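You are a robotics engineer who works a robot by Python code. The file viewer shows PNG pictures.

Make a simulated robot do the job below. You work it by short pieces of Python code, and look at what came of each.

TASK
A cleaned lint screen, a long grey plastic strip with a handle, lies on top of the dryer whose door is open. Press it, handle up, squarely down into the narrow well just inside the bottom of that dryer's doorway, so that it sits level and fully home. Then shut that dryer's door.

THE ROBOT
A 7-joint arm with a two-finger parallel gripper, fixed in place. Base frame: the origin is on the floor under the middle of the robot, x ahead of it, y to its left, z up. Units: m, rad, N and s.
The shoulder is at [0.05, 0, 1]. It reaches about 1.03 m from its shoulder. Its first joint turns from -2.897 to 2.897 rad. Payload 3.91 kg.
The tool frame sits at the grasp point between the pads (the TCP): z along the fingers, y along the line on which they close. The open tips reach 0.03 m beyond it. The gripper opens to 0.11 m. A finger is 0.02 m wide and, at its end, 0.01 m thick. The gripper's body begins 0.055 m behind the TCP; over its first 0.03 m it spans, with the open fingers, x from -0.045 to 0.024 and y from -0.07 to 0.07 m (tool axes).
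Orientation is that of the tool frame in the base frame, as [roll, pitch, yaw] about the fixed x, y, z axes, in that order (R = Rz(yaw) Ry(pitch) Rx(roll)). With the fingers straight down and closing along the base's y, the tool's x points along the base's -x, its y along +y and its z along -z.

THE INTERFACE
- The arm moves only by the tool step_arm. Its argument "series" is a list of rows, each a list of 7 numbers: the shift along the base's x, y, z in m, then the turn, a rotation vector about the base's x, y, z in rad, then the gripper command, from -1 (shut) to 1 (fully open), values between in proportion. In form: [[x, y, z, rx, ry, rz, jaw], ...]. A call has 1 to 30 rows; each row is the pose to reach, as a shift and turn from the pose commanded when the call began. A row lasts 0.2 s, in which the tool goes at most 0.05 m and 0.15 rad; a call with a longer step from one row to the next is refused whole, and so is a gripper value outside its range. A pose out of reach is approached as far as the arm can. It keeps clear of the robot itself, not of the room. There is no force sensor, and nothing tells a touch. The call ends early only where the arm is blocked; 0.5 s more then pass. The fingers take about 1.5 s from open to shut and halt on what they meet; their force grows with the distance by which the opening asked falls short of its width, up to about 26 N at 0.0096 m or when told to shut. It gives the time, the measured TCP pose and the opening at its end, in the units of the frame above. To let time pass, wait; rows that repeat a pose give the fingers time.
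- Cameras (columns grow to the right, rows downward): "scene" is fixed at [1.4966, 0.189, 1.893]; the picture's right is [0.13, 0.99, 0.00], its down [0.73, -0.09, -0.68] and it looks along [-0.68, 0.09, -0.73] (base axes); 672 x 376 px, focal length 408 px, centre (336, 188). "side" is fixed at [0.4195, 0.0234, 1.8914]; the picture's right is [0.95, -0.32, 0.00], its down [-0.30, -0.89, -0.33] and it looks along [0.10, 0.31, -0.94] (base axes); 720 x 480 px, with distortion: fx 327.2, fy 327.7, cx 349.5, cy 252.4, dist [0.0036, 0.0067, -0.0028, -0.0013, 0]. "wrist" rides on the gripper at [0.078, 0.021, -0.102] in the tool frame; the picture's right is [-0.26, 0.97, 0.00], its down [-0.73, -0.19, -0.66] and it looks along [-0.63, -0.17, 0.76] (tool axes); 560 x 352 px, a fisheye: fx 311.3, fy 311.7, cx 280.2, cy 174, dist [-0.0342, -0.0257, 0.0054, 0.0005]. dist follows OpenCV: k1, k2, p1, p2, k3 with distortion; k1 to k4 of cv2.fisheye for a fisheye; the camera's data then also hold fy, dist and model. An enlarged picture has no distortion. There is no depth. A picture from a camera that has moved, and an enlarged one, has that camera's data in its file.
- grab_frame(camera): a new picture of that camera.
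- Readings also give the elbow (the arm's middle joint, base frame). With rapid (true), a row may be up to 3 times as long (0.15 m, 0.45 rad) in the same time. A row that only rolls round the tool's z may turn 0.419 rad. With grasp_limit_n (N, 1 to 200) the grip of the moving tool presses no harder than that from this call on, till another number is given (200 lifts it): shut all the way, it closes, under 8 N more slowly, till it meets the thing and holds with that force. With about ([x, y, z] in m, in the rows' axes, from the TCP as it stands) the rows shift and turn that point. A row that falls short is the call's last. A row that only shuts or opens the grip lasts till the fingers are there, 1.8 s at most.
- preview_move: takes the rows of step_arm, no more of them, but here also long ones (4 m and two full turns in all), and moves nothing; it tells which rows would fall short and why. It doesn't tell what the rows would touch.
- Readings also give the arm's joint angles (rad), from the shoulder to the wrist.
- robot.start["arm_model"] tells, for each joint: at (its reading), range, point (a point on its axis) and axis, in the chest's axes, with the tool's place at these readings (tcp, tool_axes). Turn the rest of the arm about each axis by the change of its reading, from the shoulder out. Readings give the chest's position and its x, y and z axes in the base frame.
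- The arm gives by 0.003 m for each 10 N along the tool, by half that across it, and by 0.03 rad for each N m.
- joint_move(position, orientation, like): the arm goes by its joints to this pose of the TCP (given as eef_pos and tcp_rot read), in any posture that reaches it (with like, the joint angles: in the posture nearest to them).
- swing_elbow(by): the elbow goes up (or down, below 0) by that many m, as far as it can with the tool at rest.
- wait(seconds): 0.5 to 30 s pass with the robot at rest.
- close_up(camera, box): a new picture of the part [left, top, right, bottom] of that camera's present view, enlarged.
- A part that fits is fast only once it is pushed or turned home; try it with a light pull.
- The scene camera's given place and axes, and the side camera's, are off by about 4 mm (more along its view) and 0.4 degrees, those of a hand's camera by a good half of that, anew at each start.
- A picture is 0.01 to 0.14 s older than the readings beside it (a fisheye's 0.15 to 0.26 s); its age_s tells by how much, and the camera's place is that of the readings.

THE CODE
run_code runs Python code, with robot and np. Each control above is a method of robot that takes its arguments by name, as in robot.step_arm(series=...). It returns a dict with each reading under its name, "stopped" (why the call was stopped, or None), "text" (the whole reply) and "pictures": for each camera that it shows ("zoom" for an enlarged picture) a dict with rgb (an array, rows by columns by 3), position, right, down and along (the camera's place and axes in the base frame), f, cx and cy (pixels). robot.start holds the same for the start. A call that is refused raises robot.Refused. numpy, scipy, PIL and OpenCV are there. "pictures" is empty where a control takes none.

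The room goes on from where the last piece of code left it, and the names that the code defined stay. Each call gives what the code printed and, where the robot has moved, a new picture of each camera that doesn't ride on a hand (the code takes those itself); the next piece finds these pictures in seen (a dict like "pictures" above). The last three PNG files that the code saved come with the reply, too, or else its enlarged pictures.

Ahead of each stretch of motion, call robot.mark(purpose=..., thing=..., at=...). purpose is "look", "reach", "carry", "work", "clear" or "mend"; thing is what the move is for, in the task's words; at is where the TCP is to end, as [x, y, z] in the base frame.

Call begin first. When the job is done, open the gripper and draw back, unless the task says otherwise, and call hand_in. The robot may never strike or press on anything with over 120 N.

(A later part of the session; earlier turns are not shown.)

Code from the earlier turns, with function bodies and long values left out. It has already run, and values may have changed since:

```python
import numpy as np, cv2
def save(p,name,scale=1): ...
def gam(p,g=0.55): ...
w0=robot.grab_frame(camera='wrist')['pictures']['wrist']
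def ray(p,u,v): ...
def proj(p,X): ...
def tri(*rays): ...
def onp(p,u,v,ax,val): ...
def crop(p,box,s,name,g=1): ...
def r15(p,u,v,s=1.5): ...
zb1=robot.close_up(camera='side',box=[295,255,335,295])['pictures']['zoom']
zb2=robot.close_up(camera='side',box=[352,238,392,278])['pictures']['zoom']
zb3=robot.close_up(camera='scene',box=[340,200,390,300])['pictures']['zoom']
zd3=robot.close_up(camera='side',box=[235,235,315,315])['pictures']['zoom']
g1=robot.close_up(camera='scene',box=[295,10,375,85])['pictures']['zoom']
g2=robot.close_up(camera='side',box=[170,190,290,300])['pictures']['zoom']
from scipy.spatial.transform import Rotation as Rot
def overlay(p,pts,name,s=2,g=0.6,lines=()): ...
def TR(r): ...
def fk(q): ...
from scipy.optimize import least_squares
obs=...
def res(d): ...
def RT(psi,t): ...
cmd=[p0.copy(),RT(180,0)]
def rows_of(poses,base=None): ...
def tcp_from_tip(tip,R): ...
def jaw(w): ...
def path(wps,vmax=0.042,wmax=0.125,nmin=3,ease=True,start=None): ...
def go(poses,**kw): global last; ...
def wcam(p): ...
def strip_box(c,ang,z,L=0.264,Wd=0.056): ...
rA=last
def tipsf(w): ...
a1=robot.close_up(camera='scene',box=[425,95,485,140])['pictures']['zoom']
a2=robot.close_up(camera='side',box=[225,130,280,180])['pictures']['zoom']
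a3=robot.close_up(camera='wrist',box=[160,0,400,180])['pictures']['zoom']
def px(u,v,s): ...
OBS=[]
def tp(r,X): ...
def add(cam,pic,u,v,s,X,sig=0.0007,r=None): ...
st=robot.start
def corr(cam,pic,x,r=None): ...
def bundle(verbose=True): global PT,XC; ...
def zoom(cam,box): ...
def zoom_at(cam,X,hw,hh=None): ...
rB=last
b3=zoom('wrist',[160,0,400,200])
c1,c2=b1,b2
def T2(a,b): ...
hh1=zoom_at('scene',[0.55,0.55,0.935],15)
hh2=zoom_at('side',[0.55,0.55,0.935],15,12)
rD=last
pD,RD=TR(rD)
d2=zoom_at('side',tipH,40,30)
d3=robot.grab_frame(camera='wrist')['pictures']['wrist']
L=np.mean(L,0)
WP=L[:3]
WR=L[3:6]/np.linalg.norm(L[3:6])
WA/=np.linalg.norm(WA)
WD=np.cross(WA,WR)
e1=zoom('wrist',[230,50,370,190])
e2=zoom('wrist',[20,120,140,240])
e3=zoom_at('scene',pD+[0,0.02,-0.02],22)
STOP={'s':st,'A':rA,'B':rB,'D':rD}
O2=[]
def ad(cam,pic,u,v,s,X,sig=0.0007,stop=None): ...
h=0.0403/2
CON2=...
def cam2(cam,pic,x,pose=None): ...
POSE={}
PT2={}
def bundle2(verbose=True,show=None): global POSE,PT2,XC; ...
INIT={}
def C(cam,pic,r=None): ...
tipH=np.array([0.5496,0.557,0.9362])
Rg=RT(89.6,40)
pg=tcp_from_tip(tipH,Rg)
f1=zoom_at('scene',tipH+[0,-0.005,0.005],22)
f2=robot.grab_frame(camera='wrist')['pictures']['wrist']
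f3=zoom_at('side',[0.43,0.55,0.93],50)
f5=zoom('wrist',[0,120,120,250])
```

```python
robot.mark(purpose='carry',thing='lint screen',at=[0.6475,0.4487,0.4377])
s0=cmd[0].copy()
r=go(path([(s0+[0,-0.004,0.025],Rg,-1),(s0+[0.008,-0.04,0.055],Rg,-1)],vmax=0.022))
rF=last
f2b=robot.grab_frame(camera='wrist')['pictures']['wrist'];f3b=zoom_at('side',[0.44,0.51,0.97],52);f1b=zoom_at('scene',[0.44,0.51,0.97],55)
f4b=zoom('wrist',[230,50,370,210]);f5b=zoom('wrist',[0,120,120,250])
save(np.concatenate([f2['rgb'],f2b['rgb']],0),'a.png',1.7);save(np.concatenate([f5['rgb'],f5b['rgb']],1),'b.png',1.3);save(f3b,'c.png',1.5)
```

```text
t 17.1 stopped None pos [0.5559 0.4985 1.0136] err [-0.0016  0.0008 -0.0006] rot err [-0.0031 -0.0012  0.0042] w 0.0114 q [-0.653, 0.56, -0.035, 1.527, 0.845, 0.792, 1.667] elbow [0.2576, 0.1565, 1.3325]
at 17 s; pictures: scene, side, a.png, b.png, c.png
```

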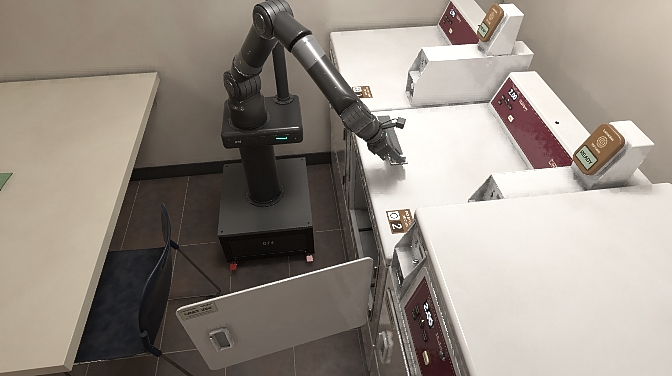

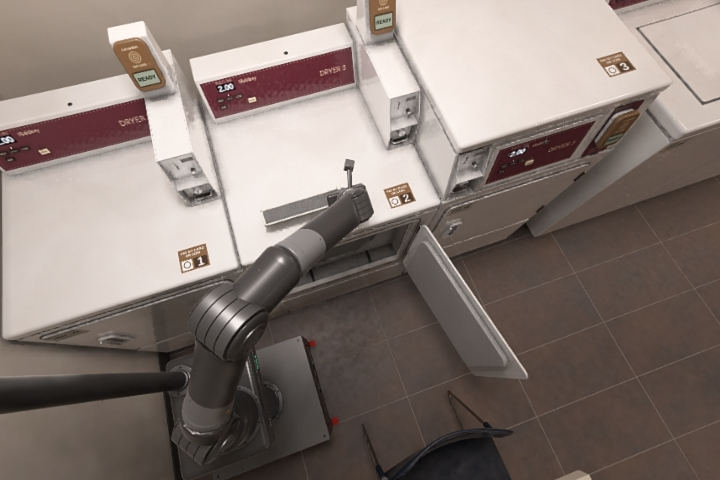

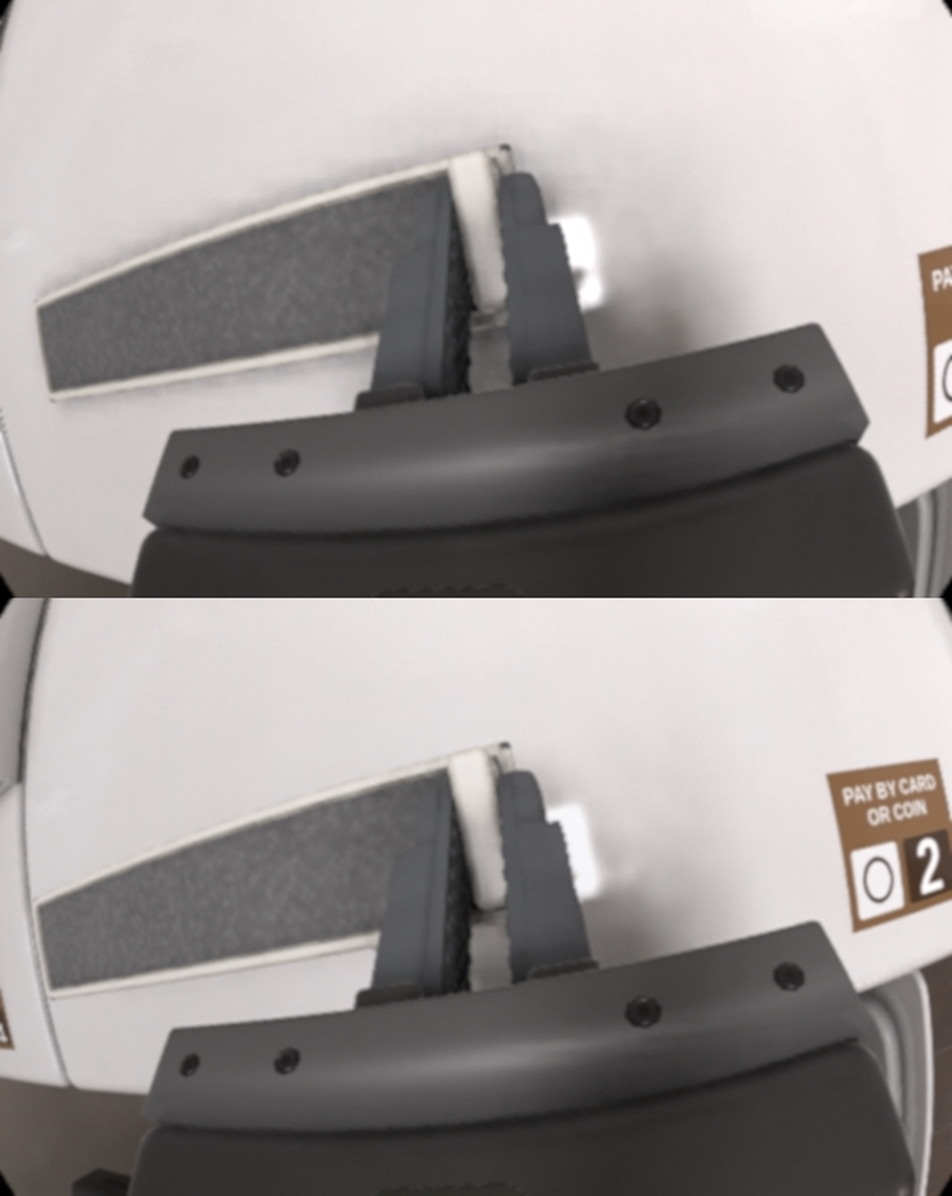

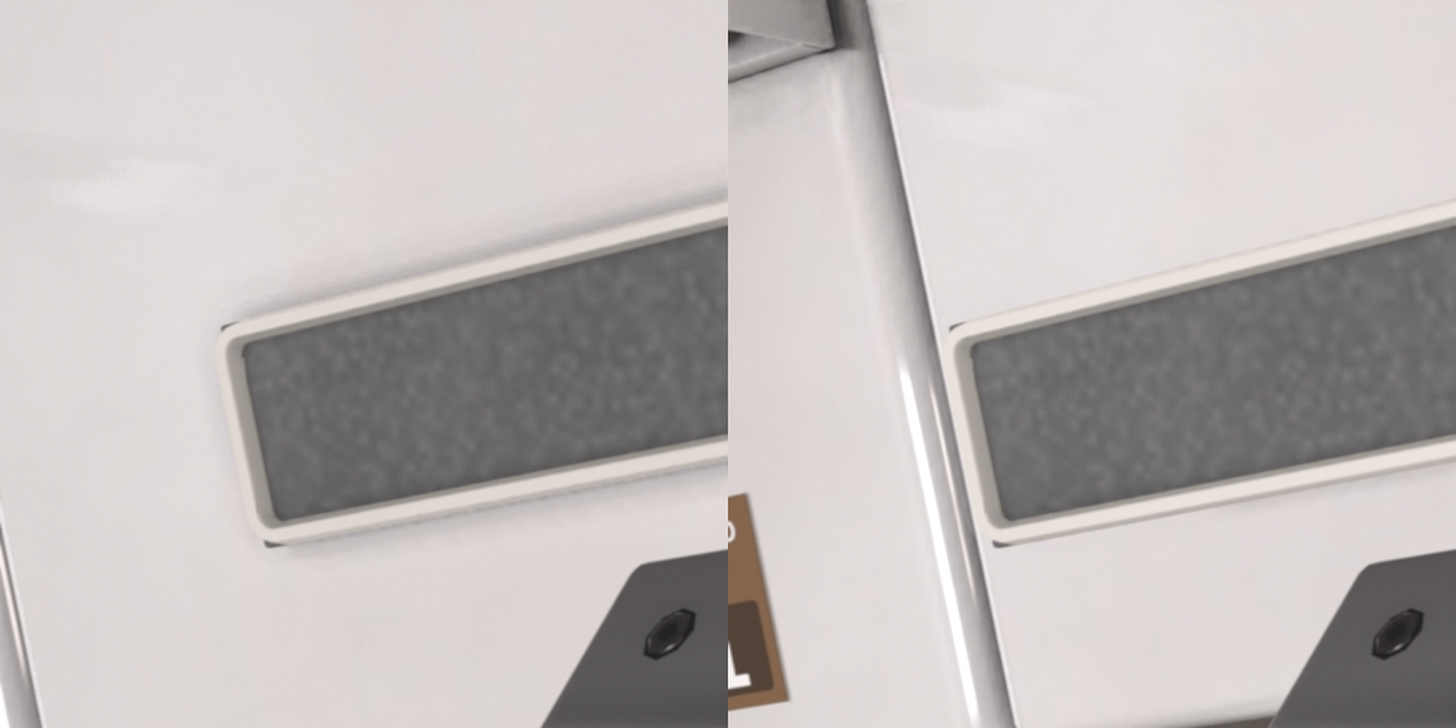

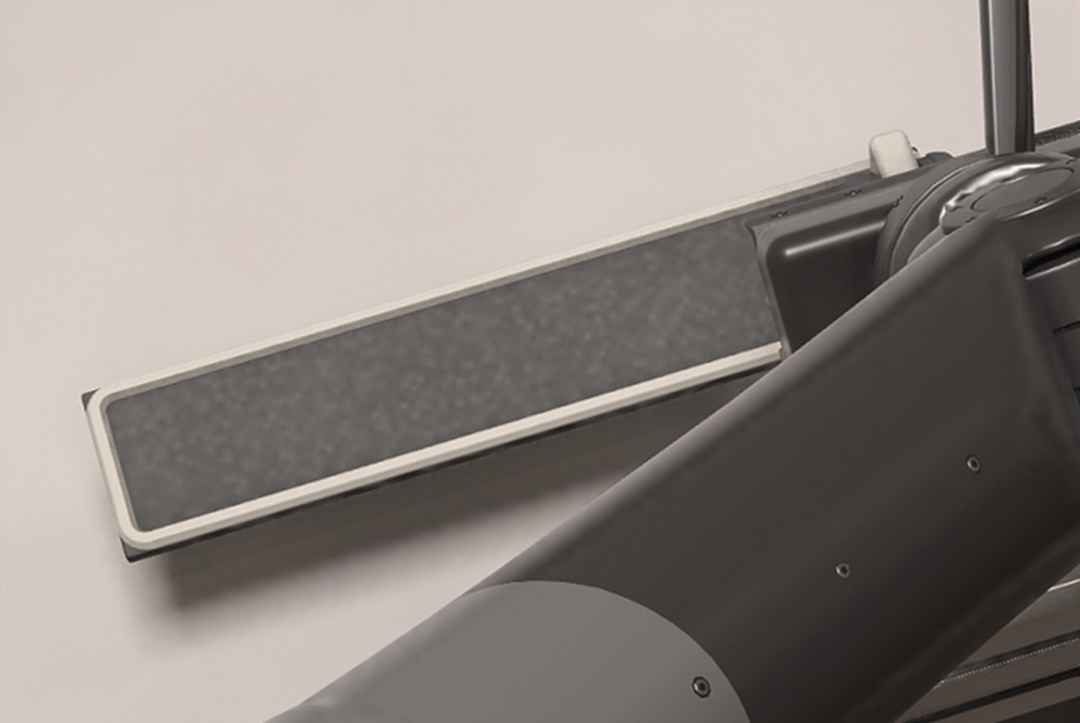

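```python
Rw=RT(90.1,40)
hov=np.array([0.6475,0.438,0.478])
pl=path([(np.array([0.585,0.375,1.01]),Rg,-1),(np.array([0.605,0.312,0.93]),Rg,-1),(np.array([0.632,0.312,0.64]),Rw,-1),(np.array([0.645,0.39,0.525]),Rw,-1),(hov,Rw,-1)],vmax=0.04)
print(len(pl));print(np.array([p for p,_,_ in pl]))
pv=robot.preview_move(series=rows_of(pl));print(pv['text'])
if pv['text'].startswith('every row'):
    robot.mark(purpose='carry',thing='lint screen',at=[0.6475,0.4487,0.4377])
    r=go(pl);rG=last
    k0=robot.grab_frame(camera='wrist')['pictures']['wrist'];k1=zoom_at('side',[0.53,0.46,0.42],48);k2=zoom_at('scene',[0.5,0.45,0.44],50,45)
    save(gam(k0,.7),'a.png',2);save(gam(k1,.6),'b.png',1.5);save(gam(k2,.7),'c.png',2)
```

```text
21
[[0.5605 0.4823 1.0141]
 [0.567  0.4512 1.0137]
 [0.5753 0.4136 1.0125]
 [0.5833 0.3813 1.0105]
 [0.5912 0.3514 0.9984]
 [0.599  0.3236 0.9651]
 [0.6052 0.312  0.9287]
 [0.6098 0.312  0.8945]
 [0.6138 0.312  0.8574]
 [0.6174 0.312  0.8184]
 [0.6206 0.312  0.7785]
 [0.6236 0.312  0.7385]
 [0.6266 0.312  0.6995]
 [0.6298 0.312  0.6624]
 [0.6333 0.3133 0.628 ]
 [0.6373 0.3283 0.5954]
 [0.6412 0.3538 0.5641]
 [0.6443 0.3817 0.5344]
 [0.6462 0.4072 0.5064]
 [0.6472 0.4279 0.4868]
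 [0.6475 0.438  0.478 ]]
every row is in reach
t 21.9 stopped None pos [0.6479 0.4386 0.4791] err [0.0004 0.0006 0.0011] rot err [-0.0001  0.0012 -0.0065] w 0.0114 q [-0.44, 1.599, 0.068, 0.965, 1.19, 0.604, 0.979] elbow [0.4296, 0.1826, 0.9489]
at 22 s; pictures: scene, side, a.png, b.png, c.png
```

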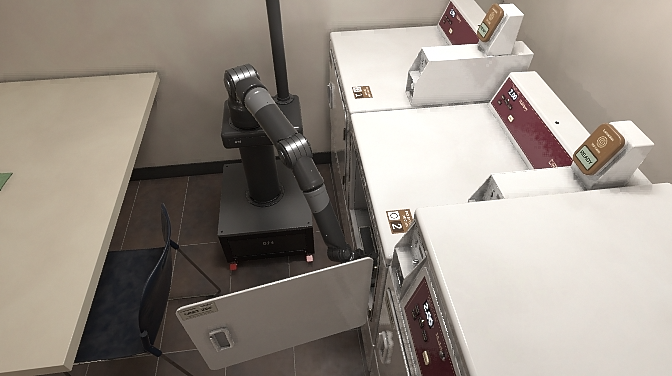

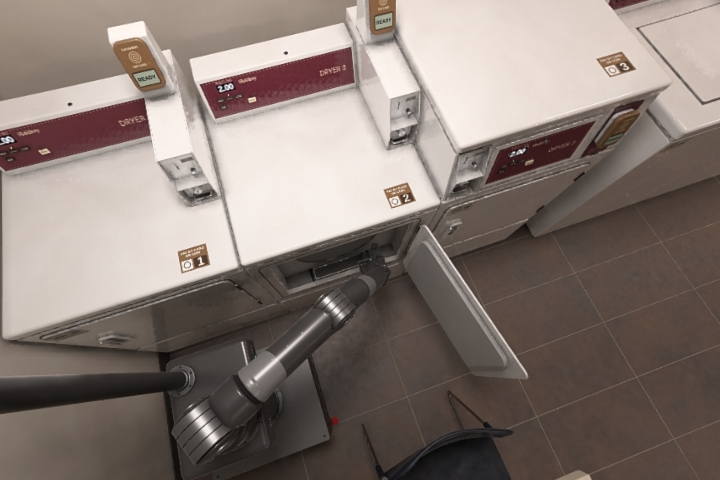

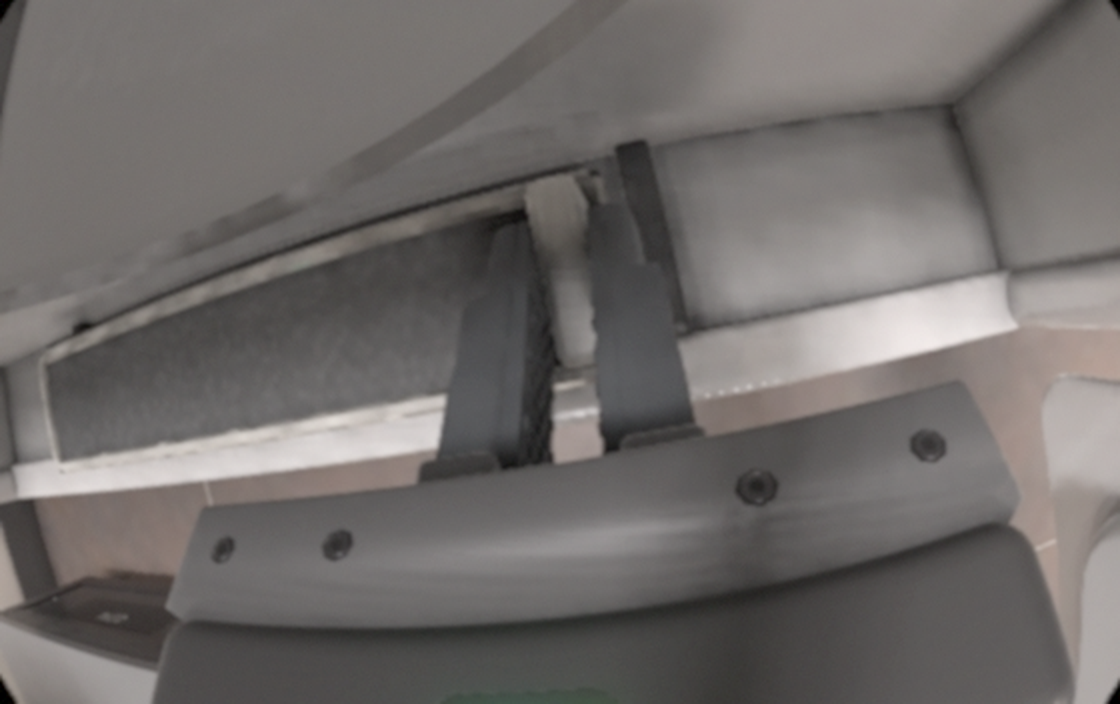

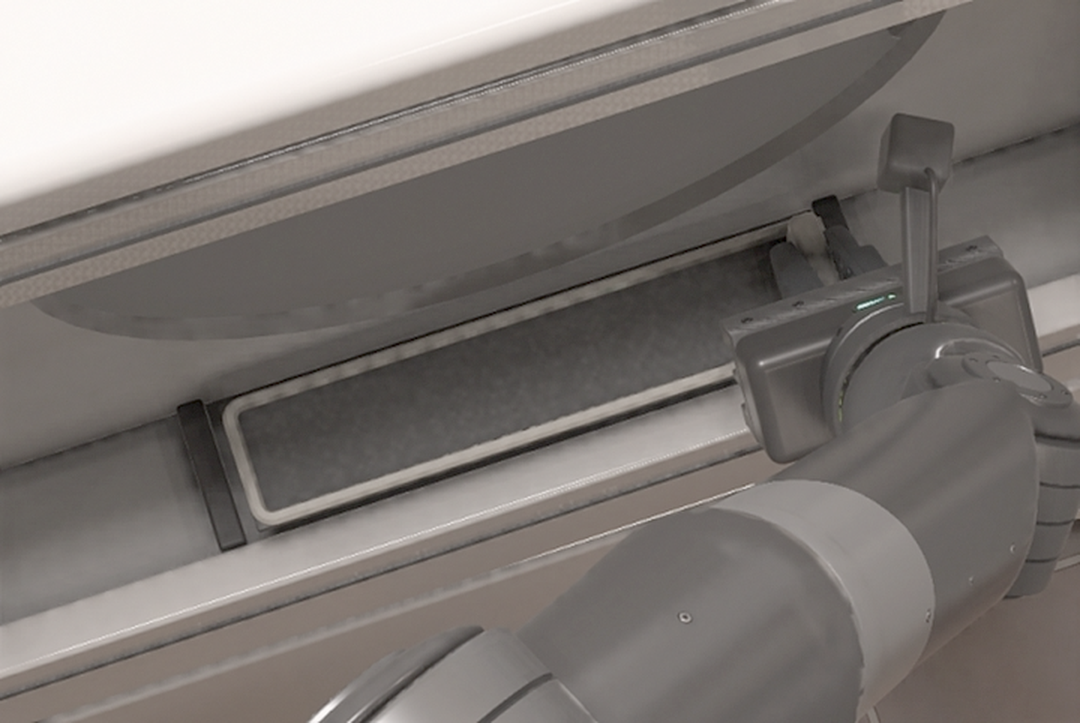

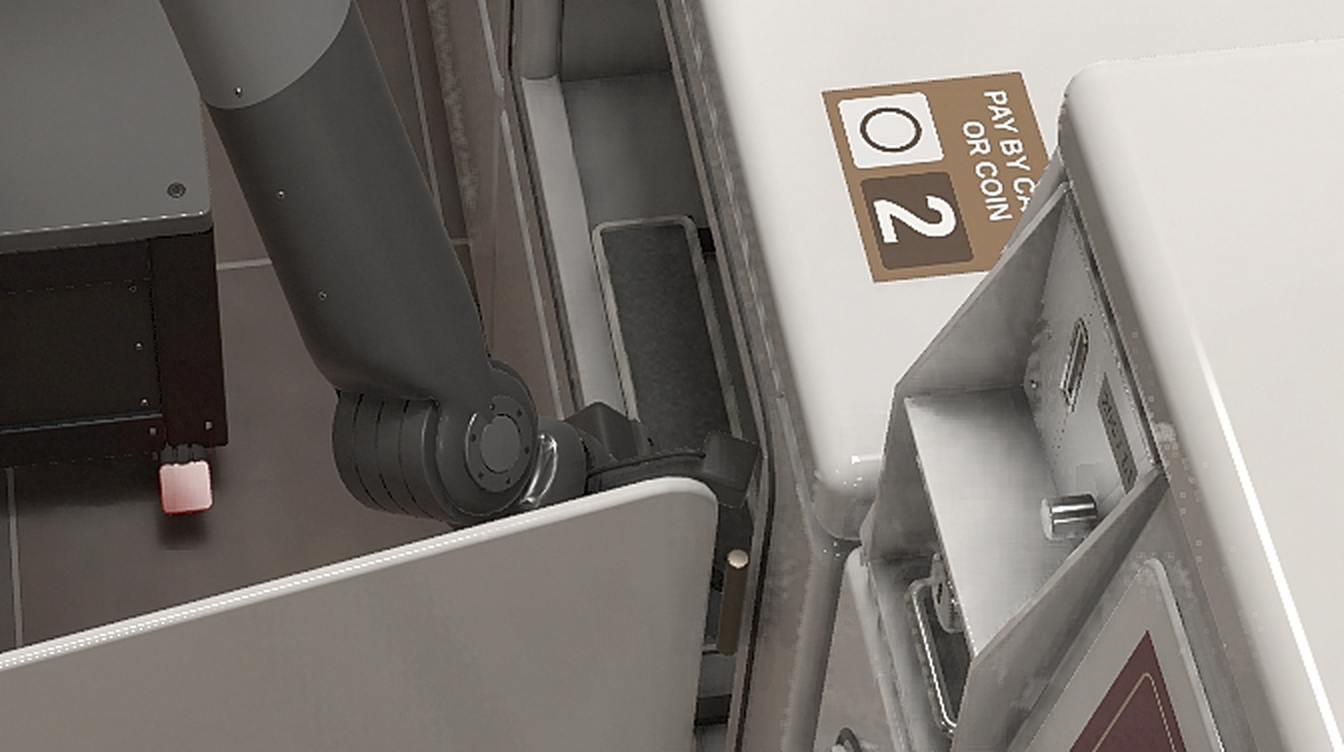

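```python
m1=zoom('wrist',[260,50,380,190]);m2=zoom('wrist',[420,30,540,180]);m3=zoom('wrist',[0,140,100,260])
m4=zoom_at('side',[0.41,0.46,0.42],17,12);m5=zoom_at('scene',[0.40,0.46,0.43],18,12);m6=zoom_at('side',[0.66,0.48,0.42],17,12)
save(gam(m1,.6),'a.png',2);save(gam(m2,.7),'b.png',2);save(gam(m3,.6),'c.png',2)
```

```text
at 22 s; pictures: a.png, b.png, c.png
```

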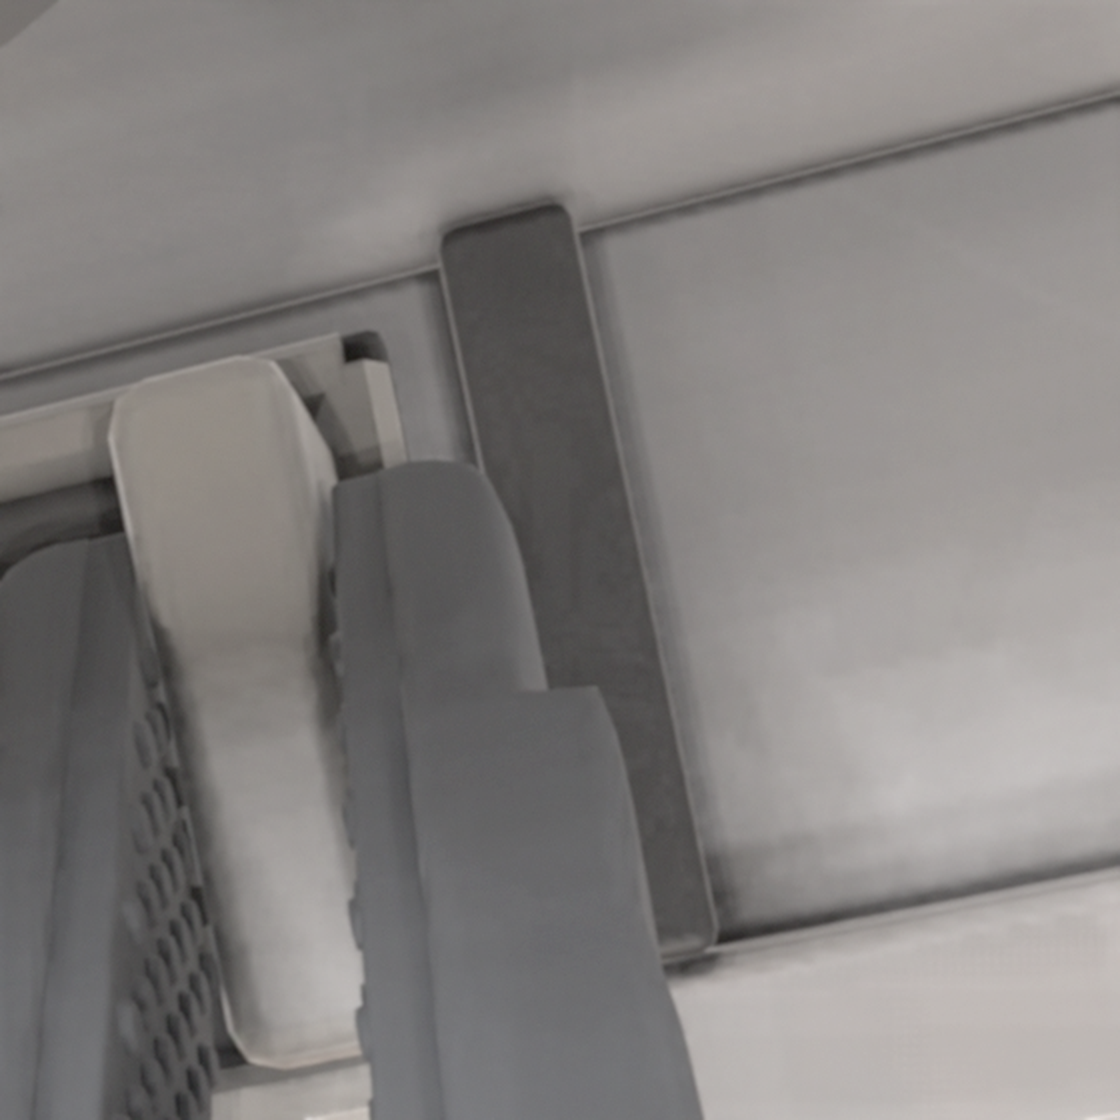

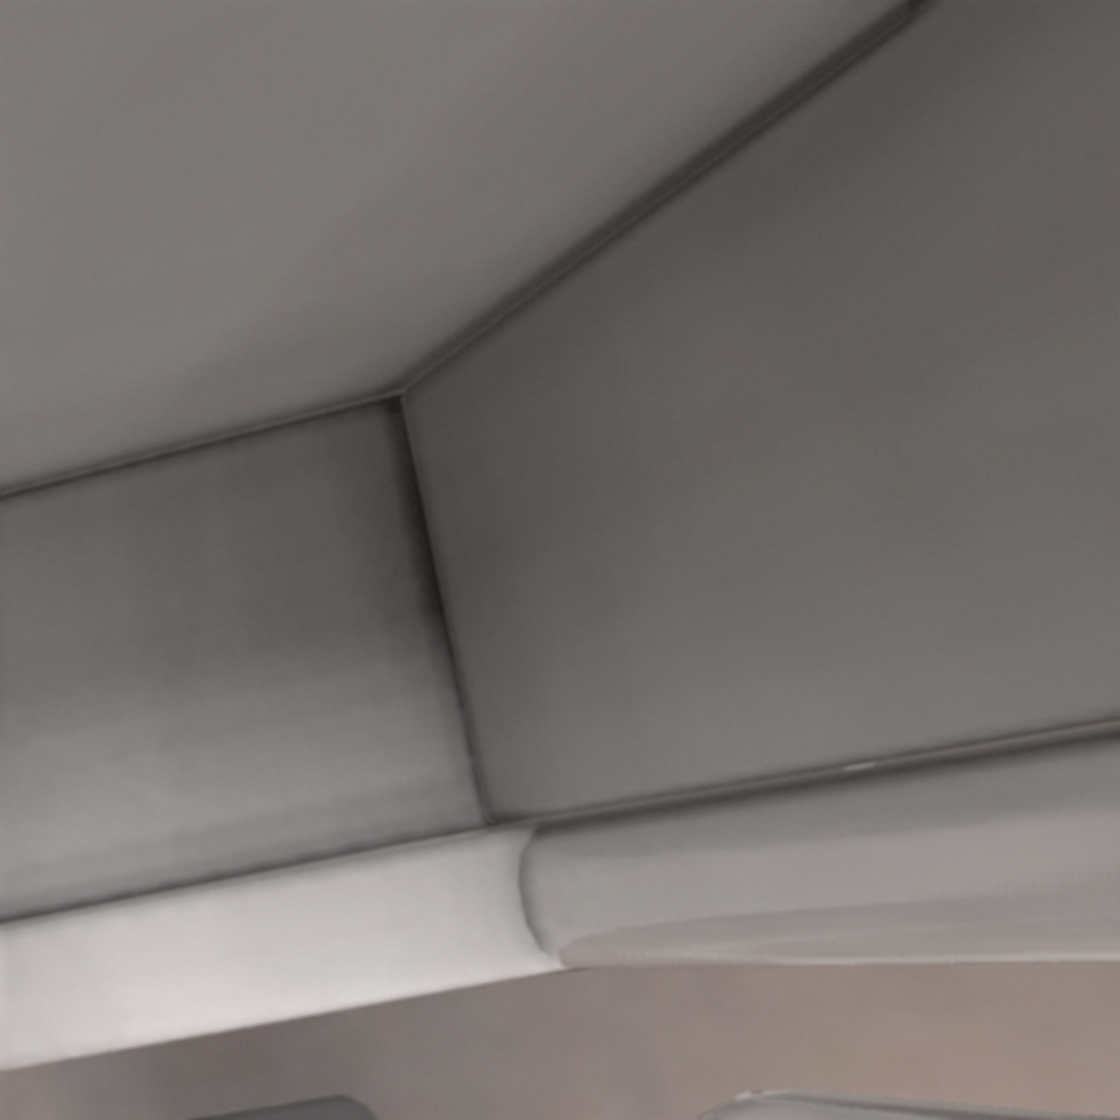

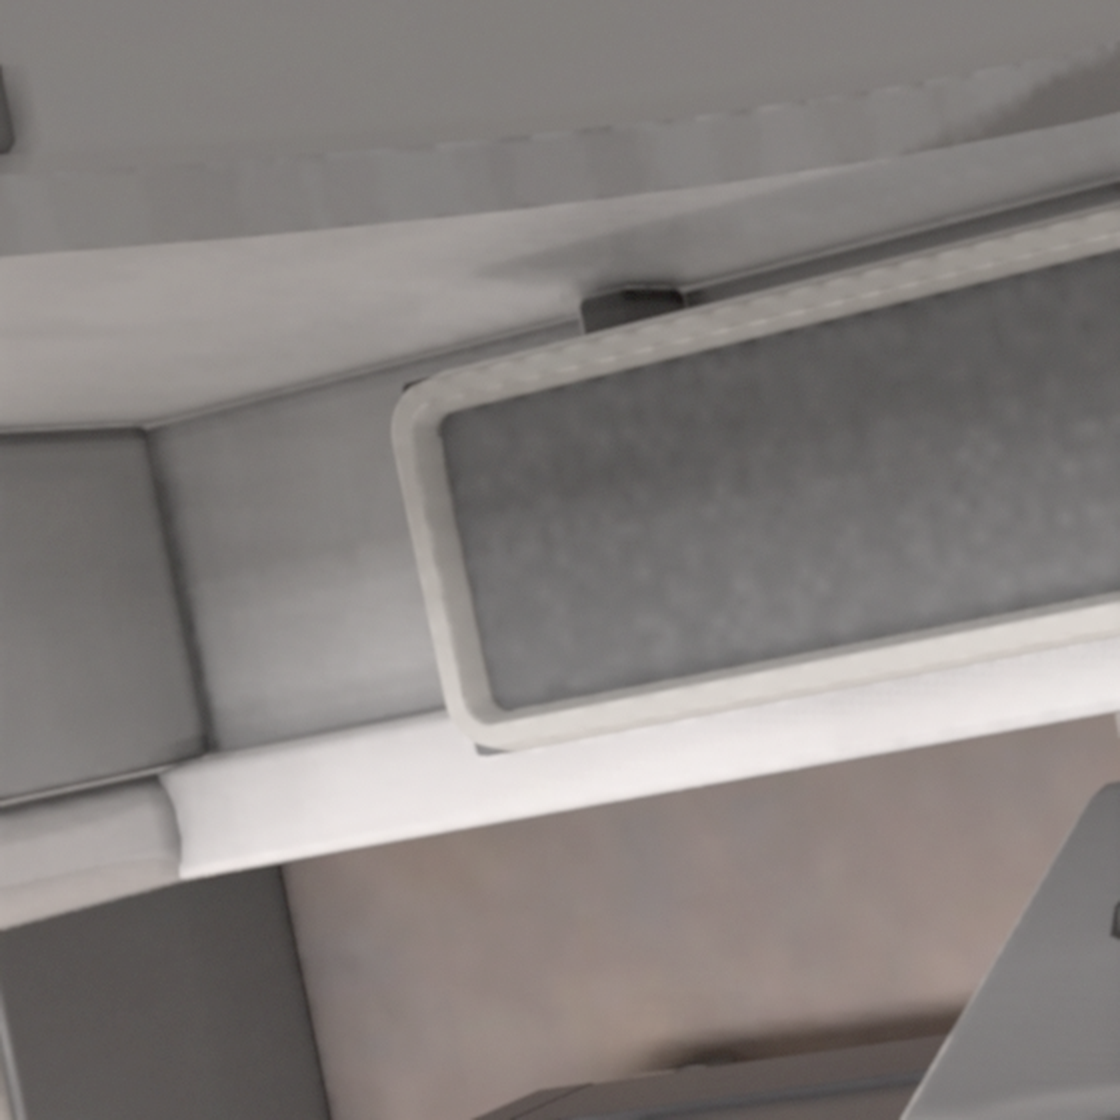

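```python
save(gam(m4,.55),'a.png',1.5);save(gam(m5,.55),'b.png',2);save(gam(m6,.55),'c.png',1.5)
```

```text
at 22 s; pictures: a.png, b.png, c.png
```

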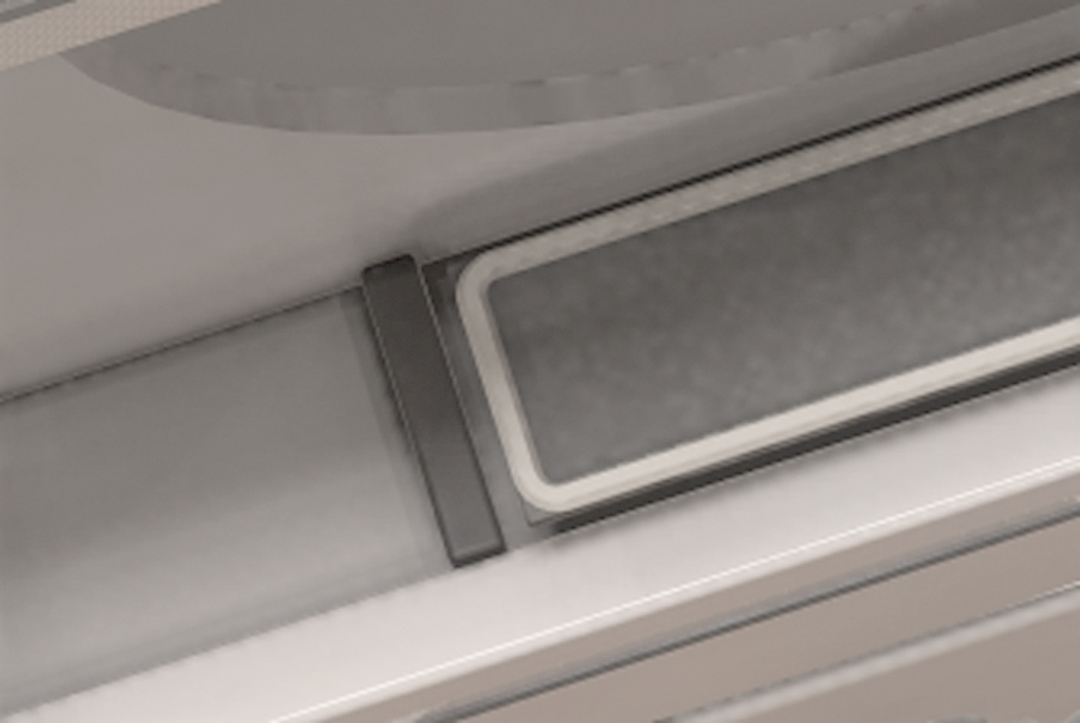

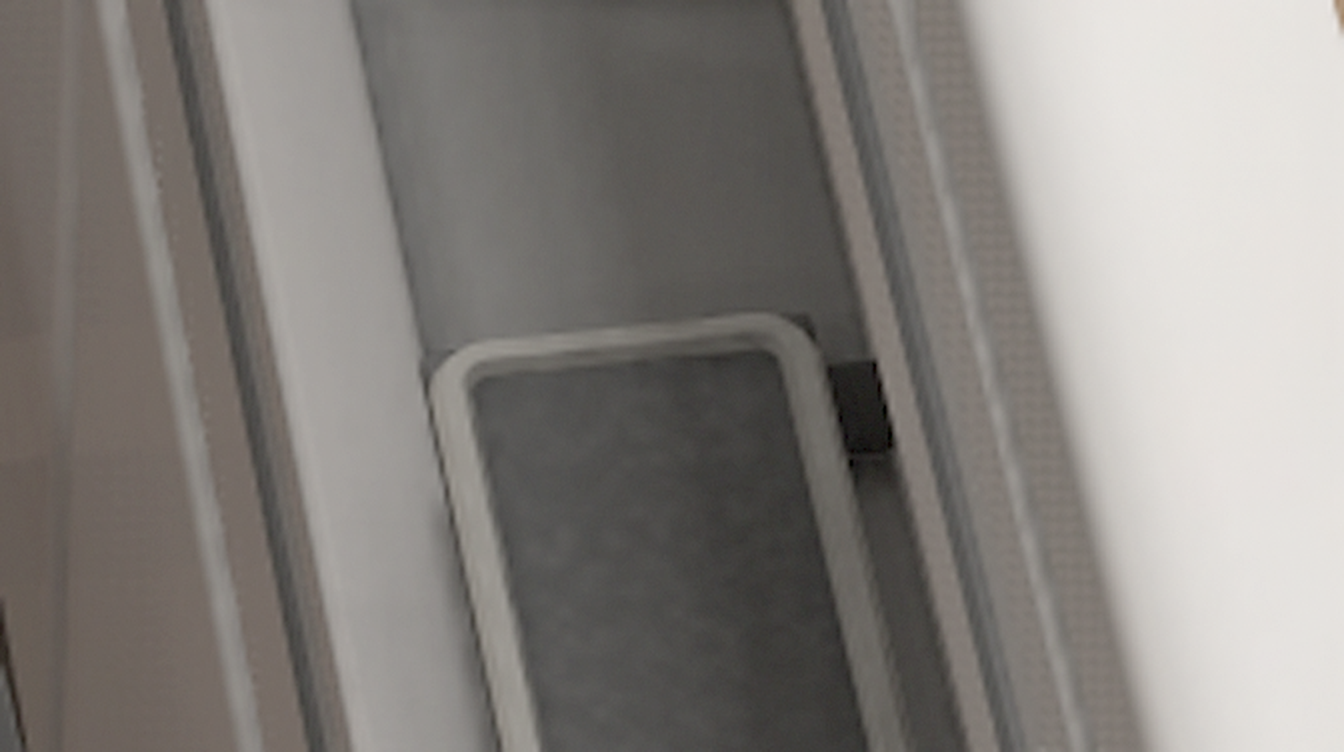

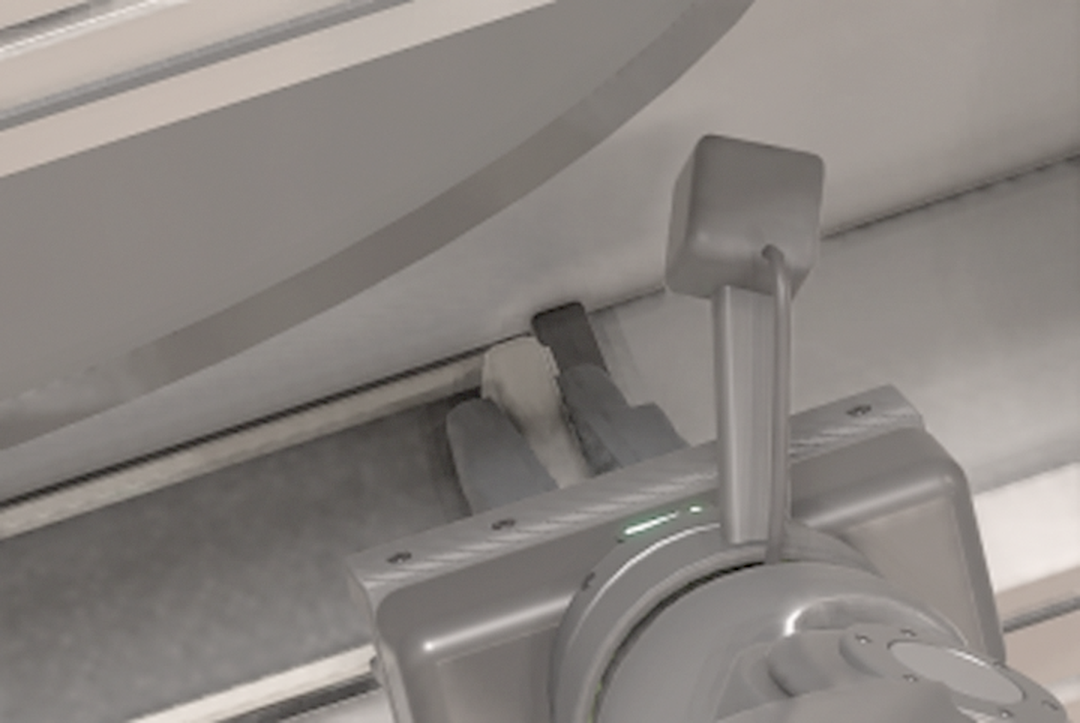

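```python
STOP['G']=rG
ad('wrist',m1,438,231,2,'b2BL',.0006,'G');ad('wrist',m1,568,202,2,'b2BR',.0006,'G');ad('wrist',m1,719,945,2,'b2FR',.0006,'G')
ad('side',zb2,417,226,1.5,'b2BL');ad('side',zb2,458,213,1.5,'b2BR')
ad('wrist',m2,404,393,2,'fBR',.0006,'G');ad('side',zb2,878,91,1.5,'fBR')
ad('wrist',m2,492,824,2,'fFR',.001,'G');ad('side',zb2,972,299,1.5,'fFR',.001)
ad('wrist',m3,148,428,2,'fBL',.001,'G');ad('side',zd3,632,378,1.5,'fBL',.001)
ad('wrist',m3,213,751,2,'fFL',.0012,'G');ad('side',zb1,60,628,1.5,'fFL',.0012);ad('scene',zb3,594,72,2,'fFL',.0012)
ad('wrist',m3,580,300,2,'b1BL',.0008,'G');ad('side',m4,360,268,1.5,'b1BL')
ad('wrist',m3,624,288,2,'b1BR',.001,'G');ad('side',m4,413,253,1.5,'b1BR')
ad('wrist',m3,403,385,2,'sB',.0006,'G');ad('scene',m5,808,314,2,'sB',.0008)
ad('wrist',m3,477,755,2,'sF',.0006,'G');ad('scene',m5,420,352,2,'sF',.0008);ad('side',m4,530,525,1.5,'sF',.0008)
ad('wrist',m1,382,328,2,'sE',.0004,'G')
INIT['sE']=[0.659,0.48,0.443]
CON2.append(lambda P:[(np.linalg.norm(P['sE']-P['sB'])-0.2605)/.001,(np.linalg.norm(P['sF']-P['sB'])-0.0553)/.0005,(P['sE'][2]-(POSE_G[2]-0.0352))/.0012,(P['sF'][2]-P['sB'][2])/.001,(P['sE'][2]-P['sB'][2])/.002]
 +[(P[k][2]-P['b2FR'][2])/.0007 for k in('b2BL','b2BR','b1BL','b1BR','b1FL','b1FR')]+[(P[k][2]-P['fBR'][2])/.001 for k in('fBL','fFL','fFR')])
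POSE_G=TR(rG)[0]
bundle2(show=['b1FL','b1FR','b1BL','b1BR','b2BL','b2BR','b2FR','fBR','fFR','fBL','fFL','sB','sF','sE','hingeT','hingeL']);print(POSE['G'][0],cmd[0])
```

```text
[[-0.009   0.0034 -0.0055 -0.0024  0.0018  0.0007]
 [-0.0003 -0.0004 -0.0028 -0.0008 -0.0025 -0.003 ]
 [ 0.0011 -0.0033  0.0024  0.0018 -0.0004 -0.0047]]
[[ 0.0002  0.0001 -0.      0.     -0.      0.    ]
 [ 0.0003  0.0009  0.0009  0.0002  0.0002 -0.0002]
 [-0.0001 -0.0002  0.0002 -0.0001  0.     -0.    ]
 [-0.0008 -0.0005 -0.0001 -0.0002  0.0006  0.0068]
 [ 0.0004 -0.0002 -0.0004 -0.0003 -0.0008 -0.0009]]
res [ 0.1 -0.7  0.   2.   0.  -1.   0.3  0.7  0.5 -0.9  1.2  0.5 -0.7 -0.2
 -0.7 -0.2 -1.7 -0.2 -0.2  0.2  1.2  1.1 -0.9  0.1 -0.9 -0.   0.5  0.
 -1.2 -0.   0.1  0.1 -0.4 -0.1  0.9 -0.1 -1.  -0.  -0.3  0.1  0.5  0.2
  0.5  0.8  0.  -0.1  0.1  0.1  0.1 -0.4 -0.1 -0.4 -0.1 -0.4 -0.3  0.3
  0.1  0.3  0.3 -0.2  0.   0.1  0.1 -0.  -0.2 -0.4 -0.4  0.3  0.6 -0.2
 -0.1 -0.9 -0.2  0.1  0.1  0.3  0.7  0.2  0.3  0.7  0.   0.1  0.  -0.1
  0.2  0.3  0.4 -0.1 -0.3  0.1  0.3 -0.  -1.  -0.2  0.7 -0.8  0.7  0.3
 -1.2 -1.2 -0.7 -0.3 -0.   0.5 -0.2  0.3  0.2  0.2 -0.2  0.5  0.7 -0.
 -0.  -0.1  0.2  0.5  0.5 -0.3  3.7  1.  -0.6 -1.  -0.1  0.2  0.1 -0.
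 -0.8  0.   0.1 -0.3 -0.1  0.1  0.   0.3 -0.  -0.5  0.6 -0.3 -1.2  0.6
  0.1 -0.1 -0.1  0.3 -0.3 -0.1 -0.3 -0.2 -0.4  1.4 -0.3 -0.1  0.3  0.2
  0.3  0.1 -0.3 -0.1  0.1 -0.2 -0.6 -0.7  0.2  0.2 -0.  -0.6 -0.1 -0.7
  0.1 -0.   0.1  0.1  0.1  0.6  0.2 -0.1 -0.1  0.  -0.4  0.1 -0.  -0.1
  0.  -0.   0.  -0.4  0.4 -0.4  0.1  0.5 -0.2 -0.3]
b1BL [0.3811 0.4956 0.408 ] [0.0011 0.001  0.0013]
b1BR [0.392  0.4954 0.4085] [0.0011 0.001  0.0014]
b1FL [0.3818 0.4309 0.408 ] [0.0012 0.001  0.0015]
b1FR [0.3921 0.4301 0.4083] [0.0011 0.001  0.0014]
b2BL [0.6637 0.4956 0.4082] [0.001  0.001  0.0015]
b2BR [0.6751 0.4954 0.4083] [0.001  0.0009 0.0015]
b2FR [0.6747 0.4308 0.4083] [0.0011 0.0009 0.0014]
fBL [0.2649 0.4945 0.4009] [0.0014 0.0011 0.0015]
fBR [0.7957 0.4947 0.4005] [0.0013 0.001  0.0015]
fFL [0.2631 0.4311 0.4003] [0.0015 0.0011 0.0015]
fFR [0.7965 0.4309 0.4002] [0.0016 0.0011 0.0018]
hingeL [0.8241 0.3971 0.5121] [0.0011 0.001  0.0019]
hingeT [0.8242 0.3972 0.795 ] [0.0011 0.001  0.0016]
sB [0.3991 0.4789 0.4438] [0.0012 0.0009 0.0011]
sE [0.6592 0.479  0.4439] [0.0009 0.0009 0.0011]
sF [0.3988 0.4236 0.4438] [0.0011 0.0009 0.0012]
[0.6483 0.4384 0.4787] [0.6475 0.438  0.478 ]
at 22 s; pictures: none, as the robot has not moved
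```

```python
seat=np.array([0.6463,0.4497,0.4392])
robot.mark(purpose='carry',thing='lint screen',at=list(map(float,seat)))
pl=[(np.array([0.647,0.4435,0.471]),Rw,-1),(np.array([0.6464,0.4487,0.461]),Rw,-1),(np.array([0.6463,0.4497,0.452]),Rw,-1),(np.array([0.6463,0.4497,0.446]),Rw,-1),(np.array([0.6463,0.4497,0.442]),Rw,-1),(seat,Rw,-1)]
r=go(pl);rH=last
def views():
    n0=robot.grab_frame(camera='wrist')['pictures']['wrist'];n1=zoom('wrist',[260,50,380,190]);n3=zoom('wrist',[0,140,100,260])
    n4=zoom_at('side',[0.41,0.46,0.42],17,12);n5=zoom_at('scene',[0.40,0.46,0.43],18,12)
    save(gam(n0,.7),'a.png',2);save(np.concatenate([gam(n3,.6),gam(n1,.6)],1),'b.png',1.3)
    save(np.concatenate([gam(n4,.55)[:,:672],gam(n5,.55)],0),'c.png',1.4)
    return n0,n1,n3,n4,n5
VH=views()
```

```text
t 23.3 stopped None pos [0.6452 0.4496 0.4392] err [-0.0011 -0.0001  0.    ] rot err [-0.0021  0.0005 -0.0052] w 0.0114 q [-0.469, 1.719, 0.049, 0.798, 1.164, 0.623, 1.047] elbow [0.4115, 0.1846, 0.8969]
at 23 s; pictures: scene, side, a.png, b.png, c.png
```

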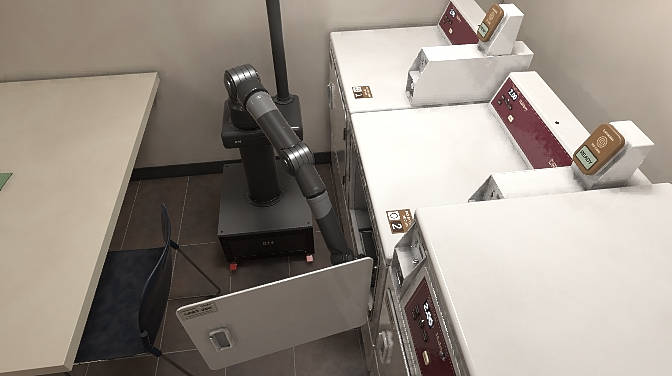

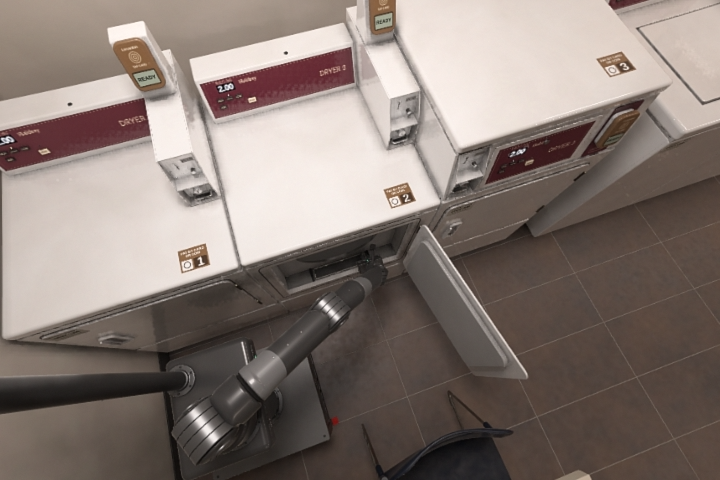

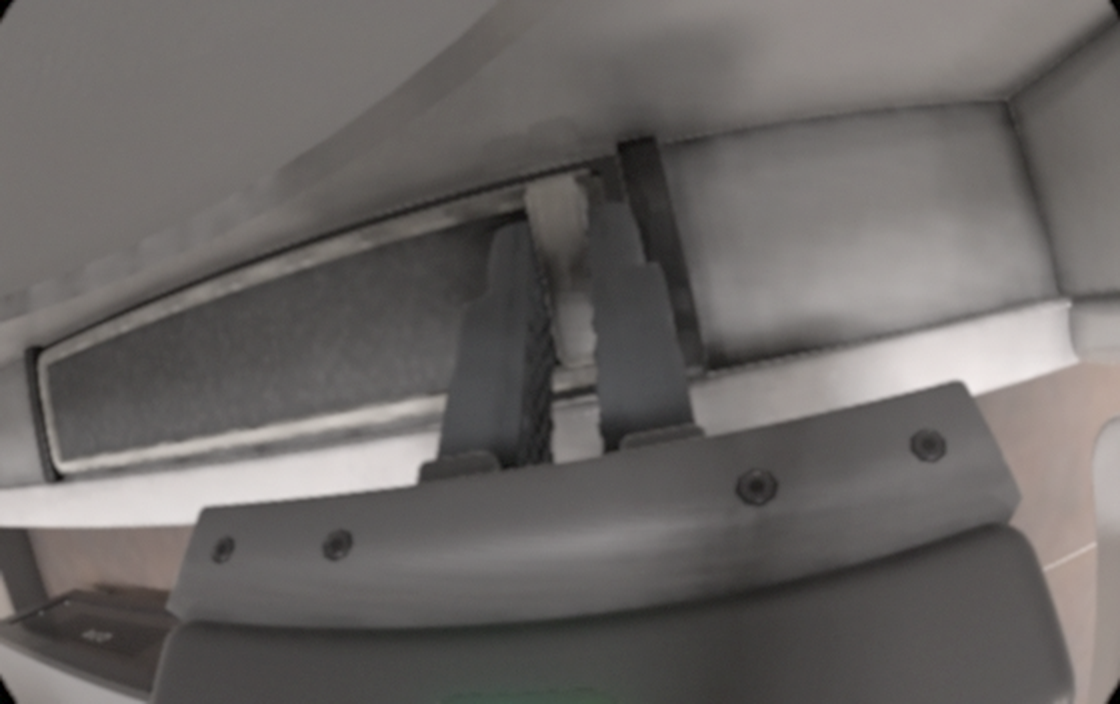

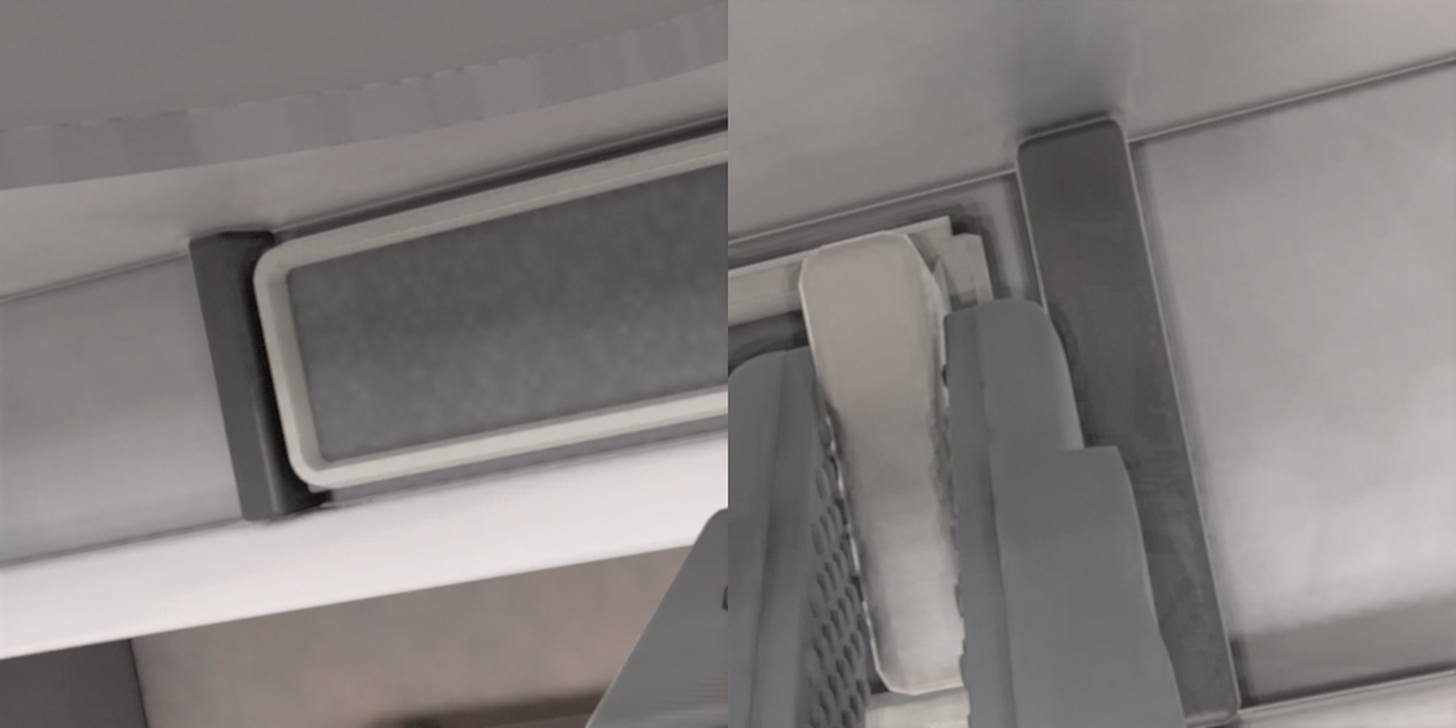

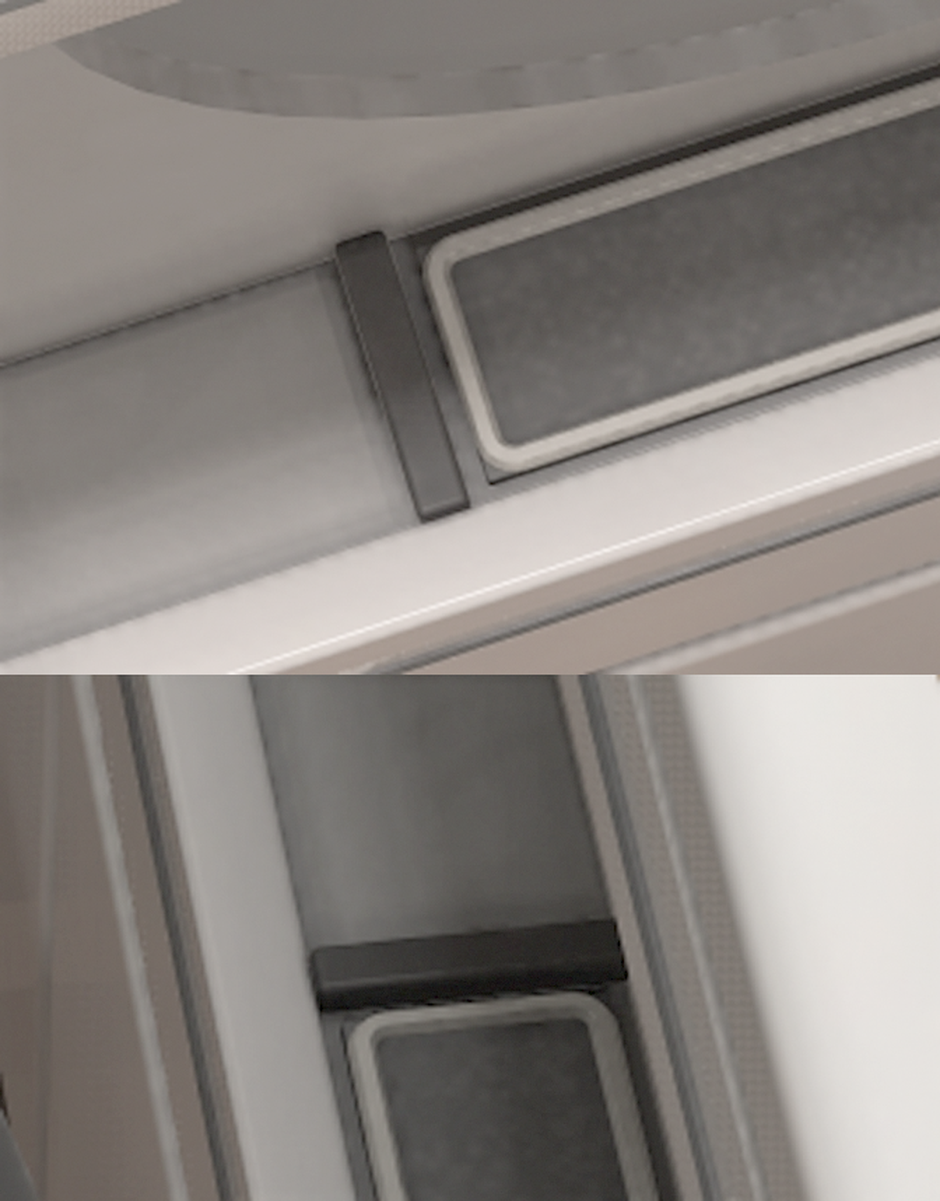

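```python
pr=seat+[0,0,-0.006]
robot.mark(purpose='work',thing='lint screen',at=list(map(float,pr)))
r=go([(seat+[0,0,-0.002],Rw,-1),(seat+[0,0,-0.004],Rw,-1),(pr,Rw,-1)]);rI=last
VI=views()
def shift(a,b,box):
    A=cv2.cvtColor(a['rgb'],cv2.COLOR_RGB2GRAY).astype(np.float32)[box[1]:box[3],box[0]:box[2]];B=cv2.cvtColor(b['rgb'],cv2.COLOR_RGB2GRAY).astype(np.float32)[box[1]:box[3],box[0]:box[2]]
    M=np.eye(2,3,dtype=np.float32)
    try: cc,M=cv2.findTransformECC(A,B,M,cv2.MOTION_TRANSLATION,(3,200,1e-6),None,5)
    except Exception as e: return None
    return M[:,2],cc
print('scene end',shift(VH[4],VI[4],(240,245,480,376)),'side end',shift(VH[3],VI[3],(340,120,600,340)),VH[4]['f'],VH[3]['f'])
```

```text
t 24.3 stopped None pos [0.6453 0.4498 0.439 ] err [-0.001   0.0001  0.0058] rot err [-0.0001  0.0012 -0.0045] w 0.0114 q [-0.469, 1.723, 0.049, 0.794, 1.164, 0.625, 1.047] elbow [0.4168, 0.1887, 0.8948]
scene end (array([0.6058, 1.9259], dtype=float32), 0.9975353367748656) side end (array([ 0.8111, -0.3343], dtype=float32), 0.9986176491408937) 6392.7 5022.6
at 24 s; pictures: scene, side, a.png, b.png, c.png
```

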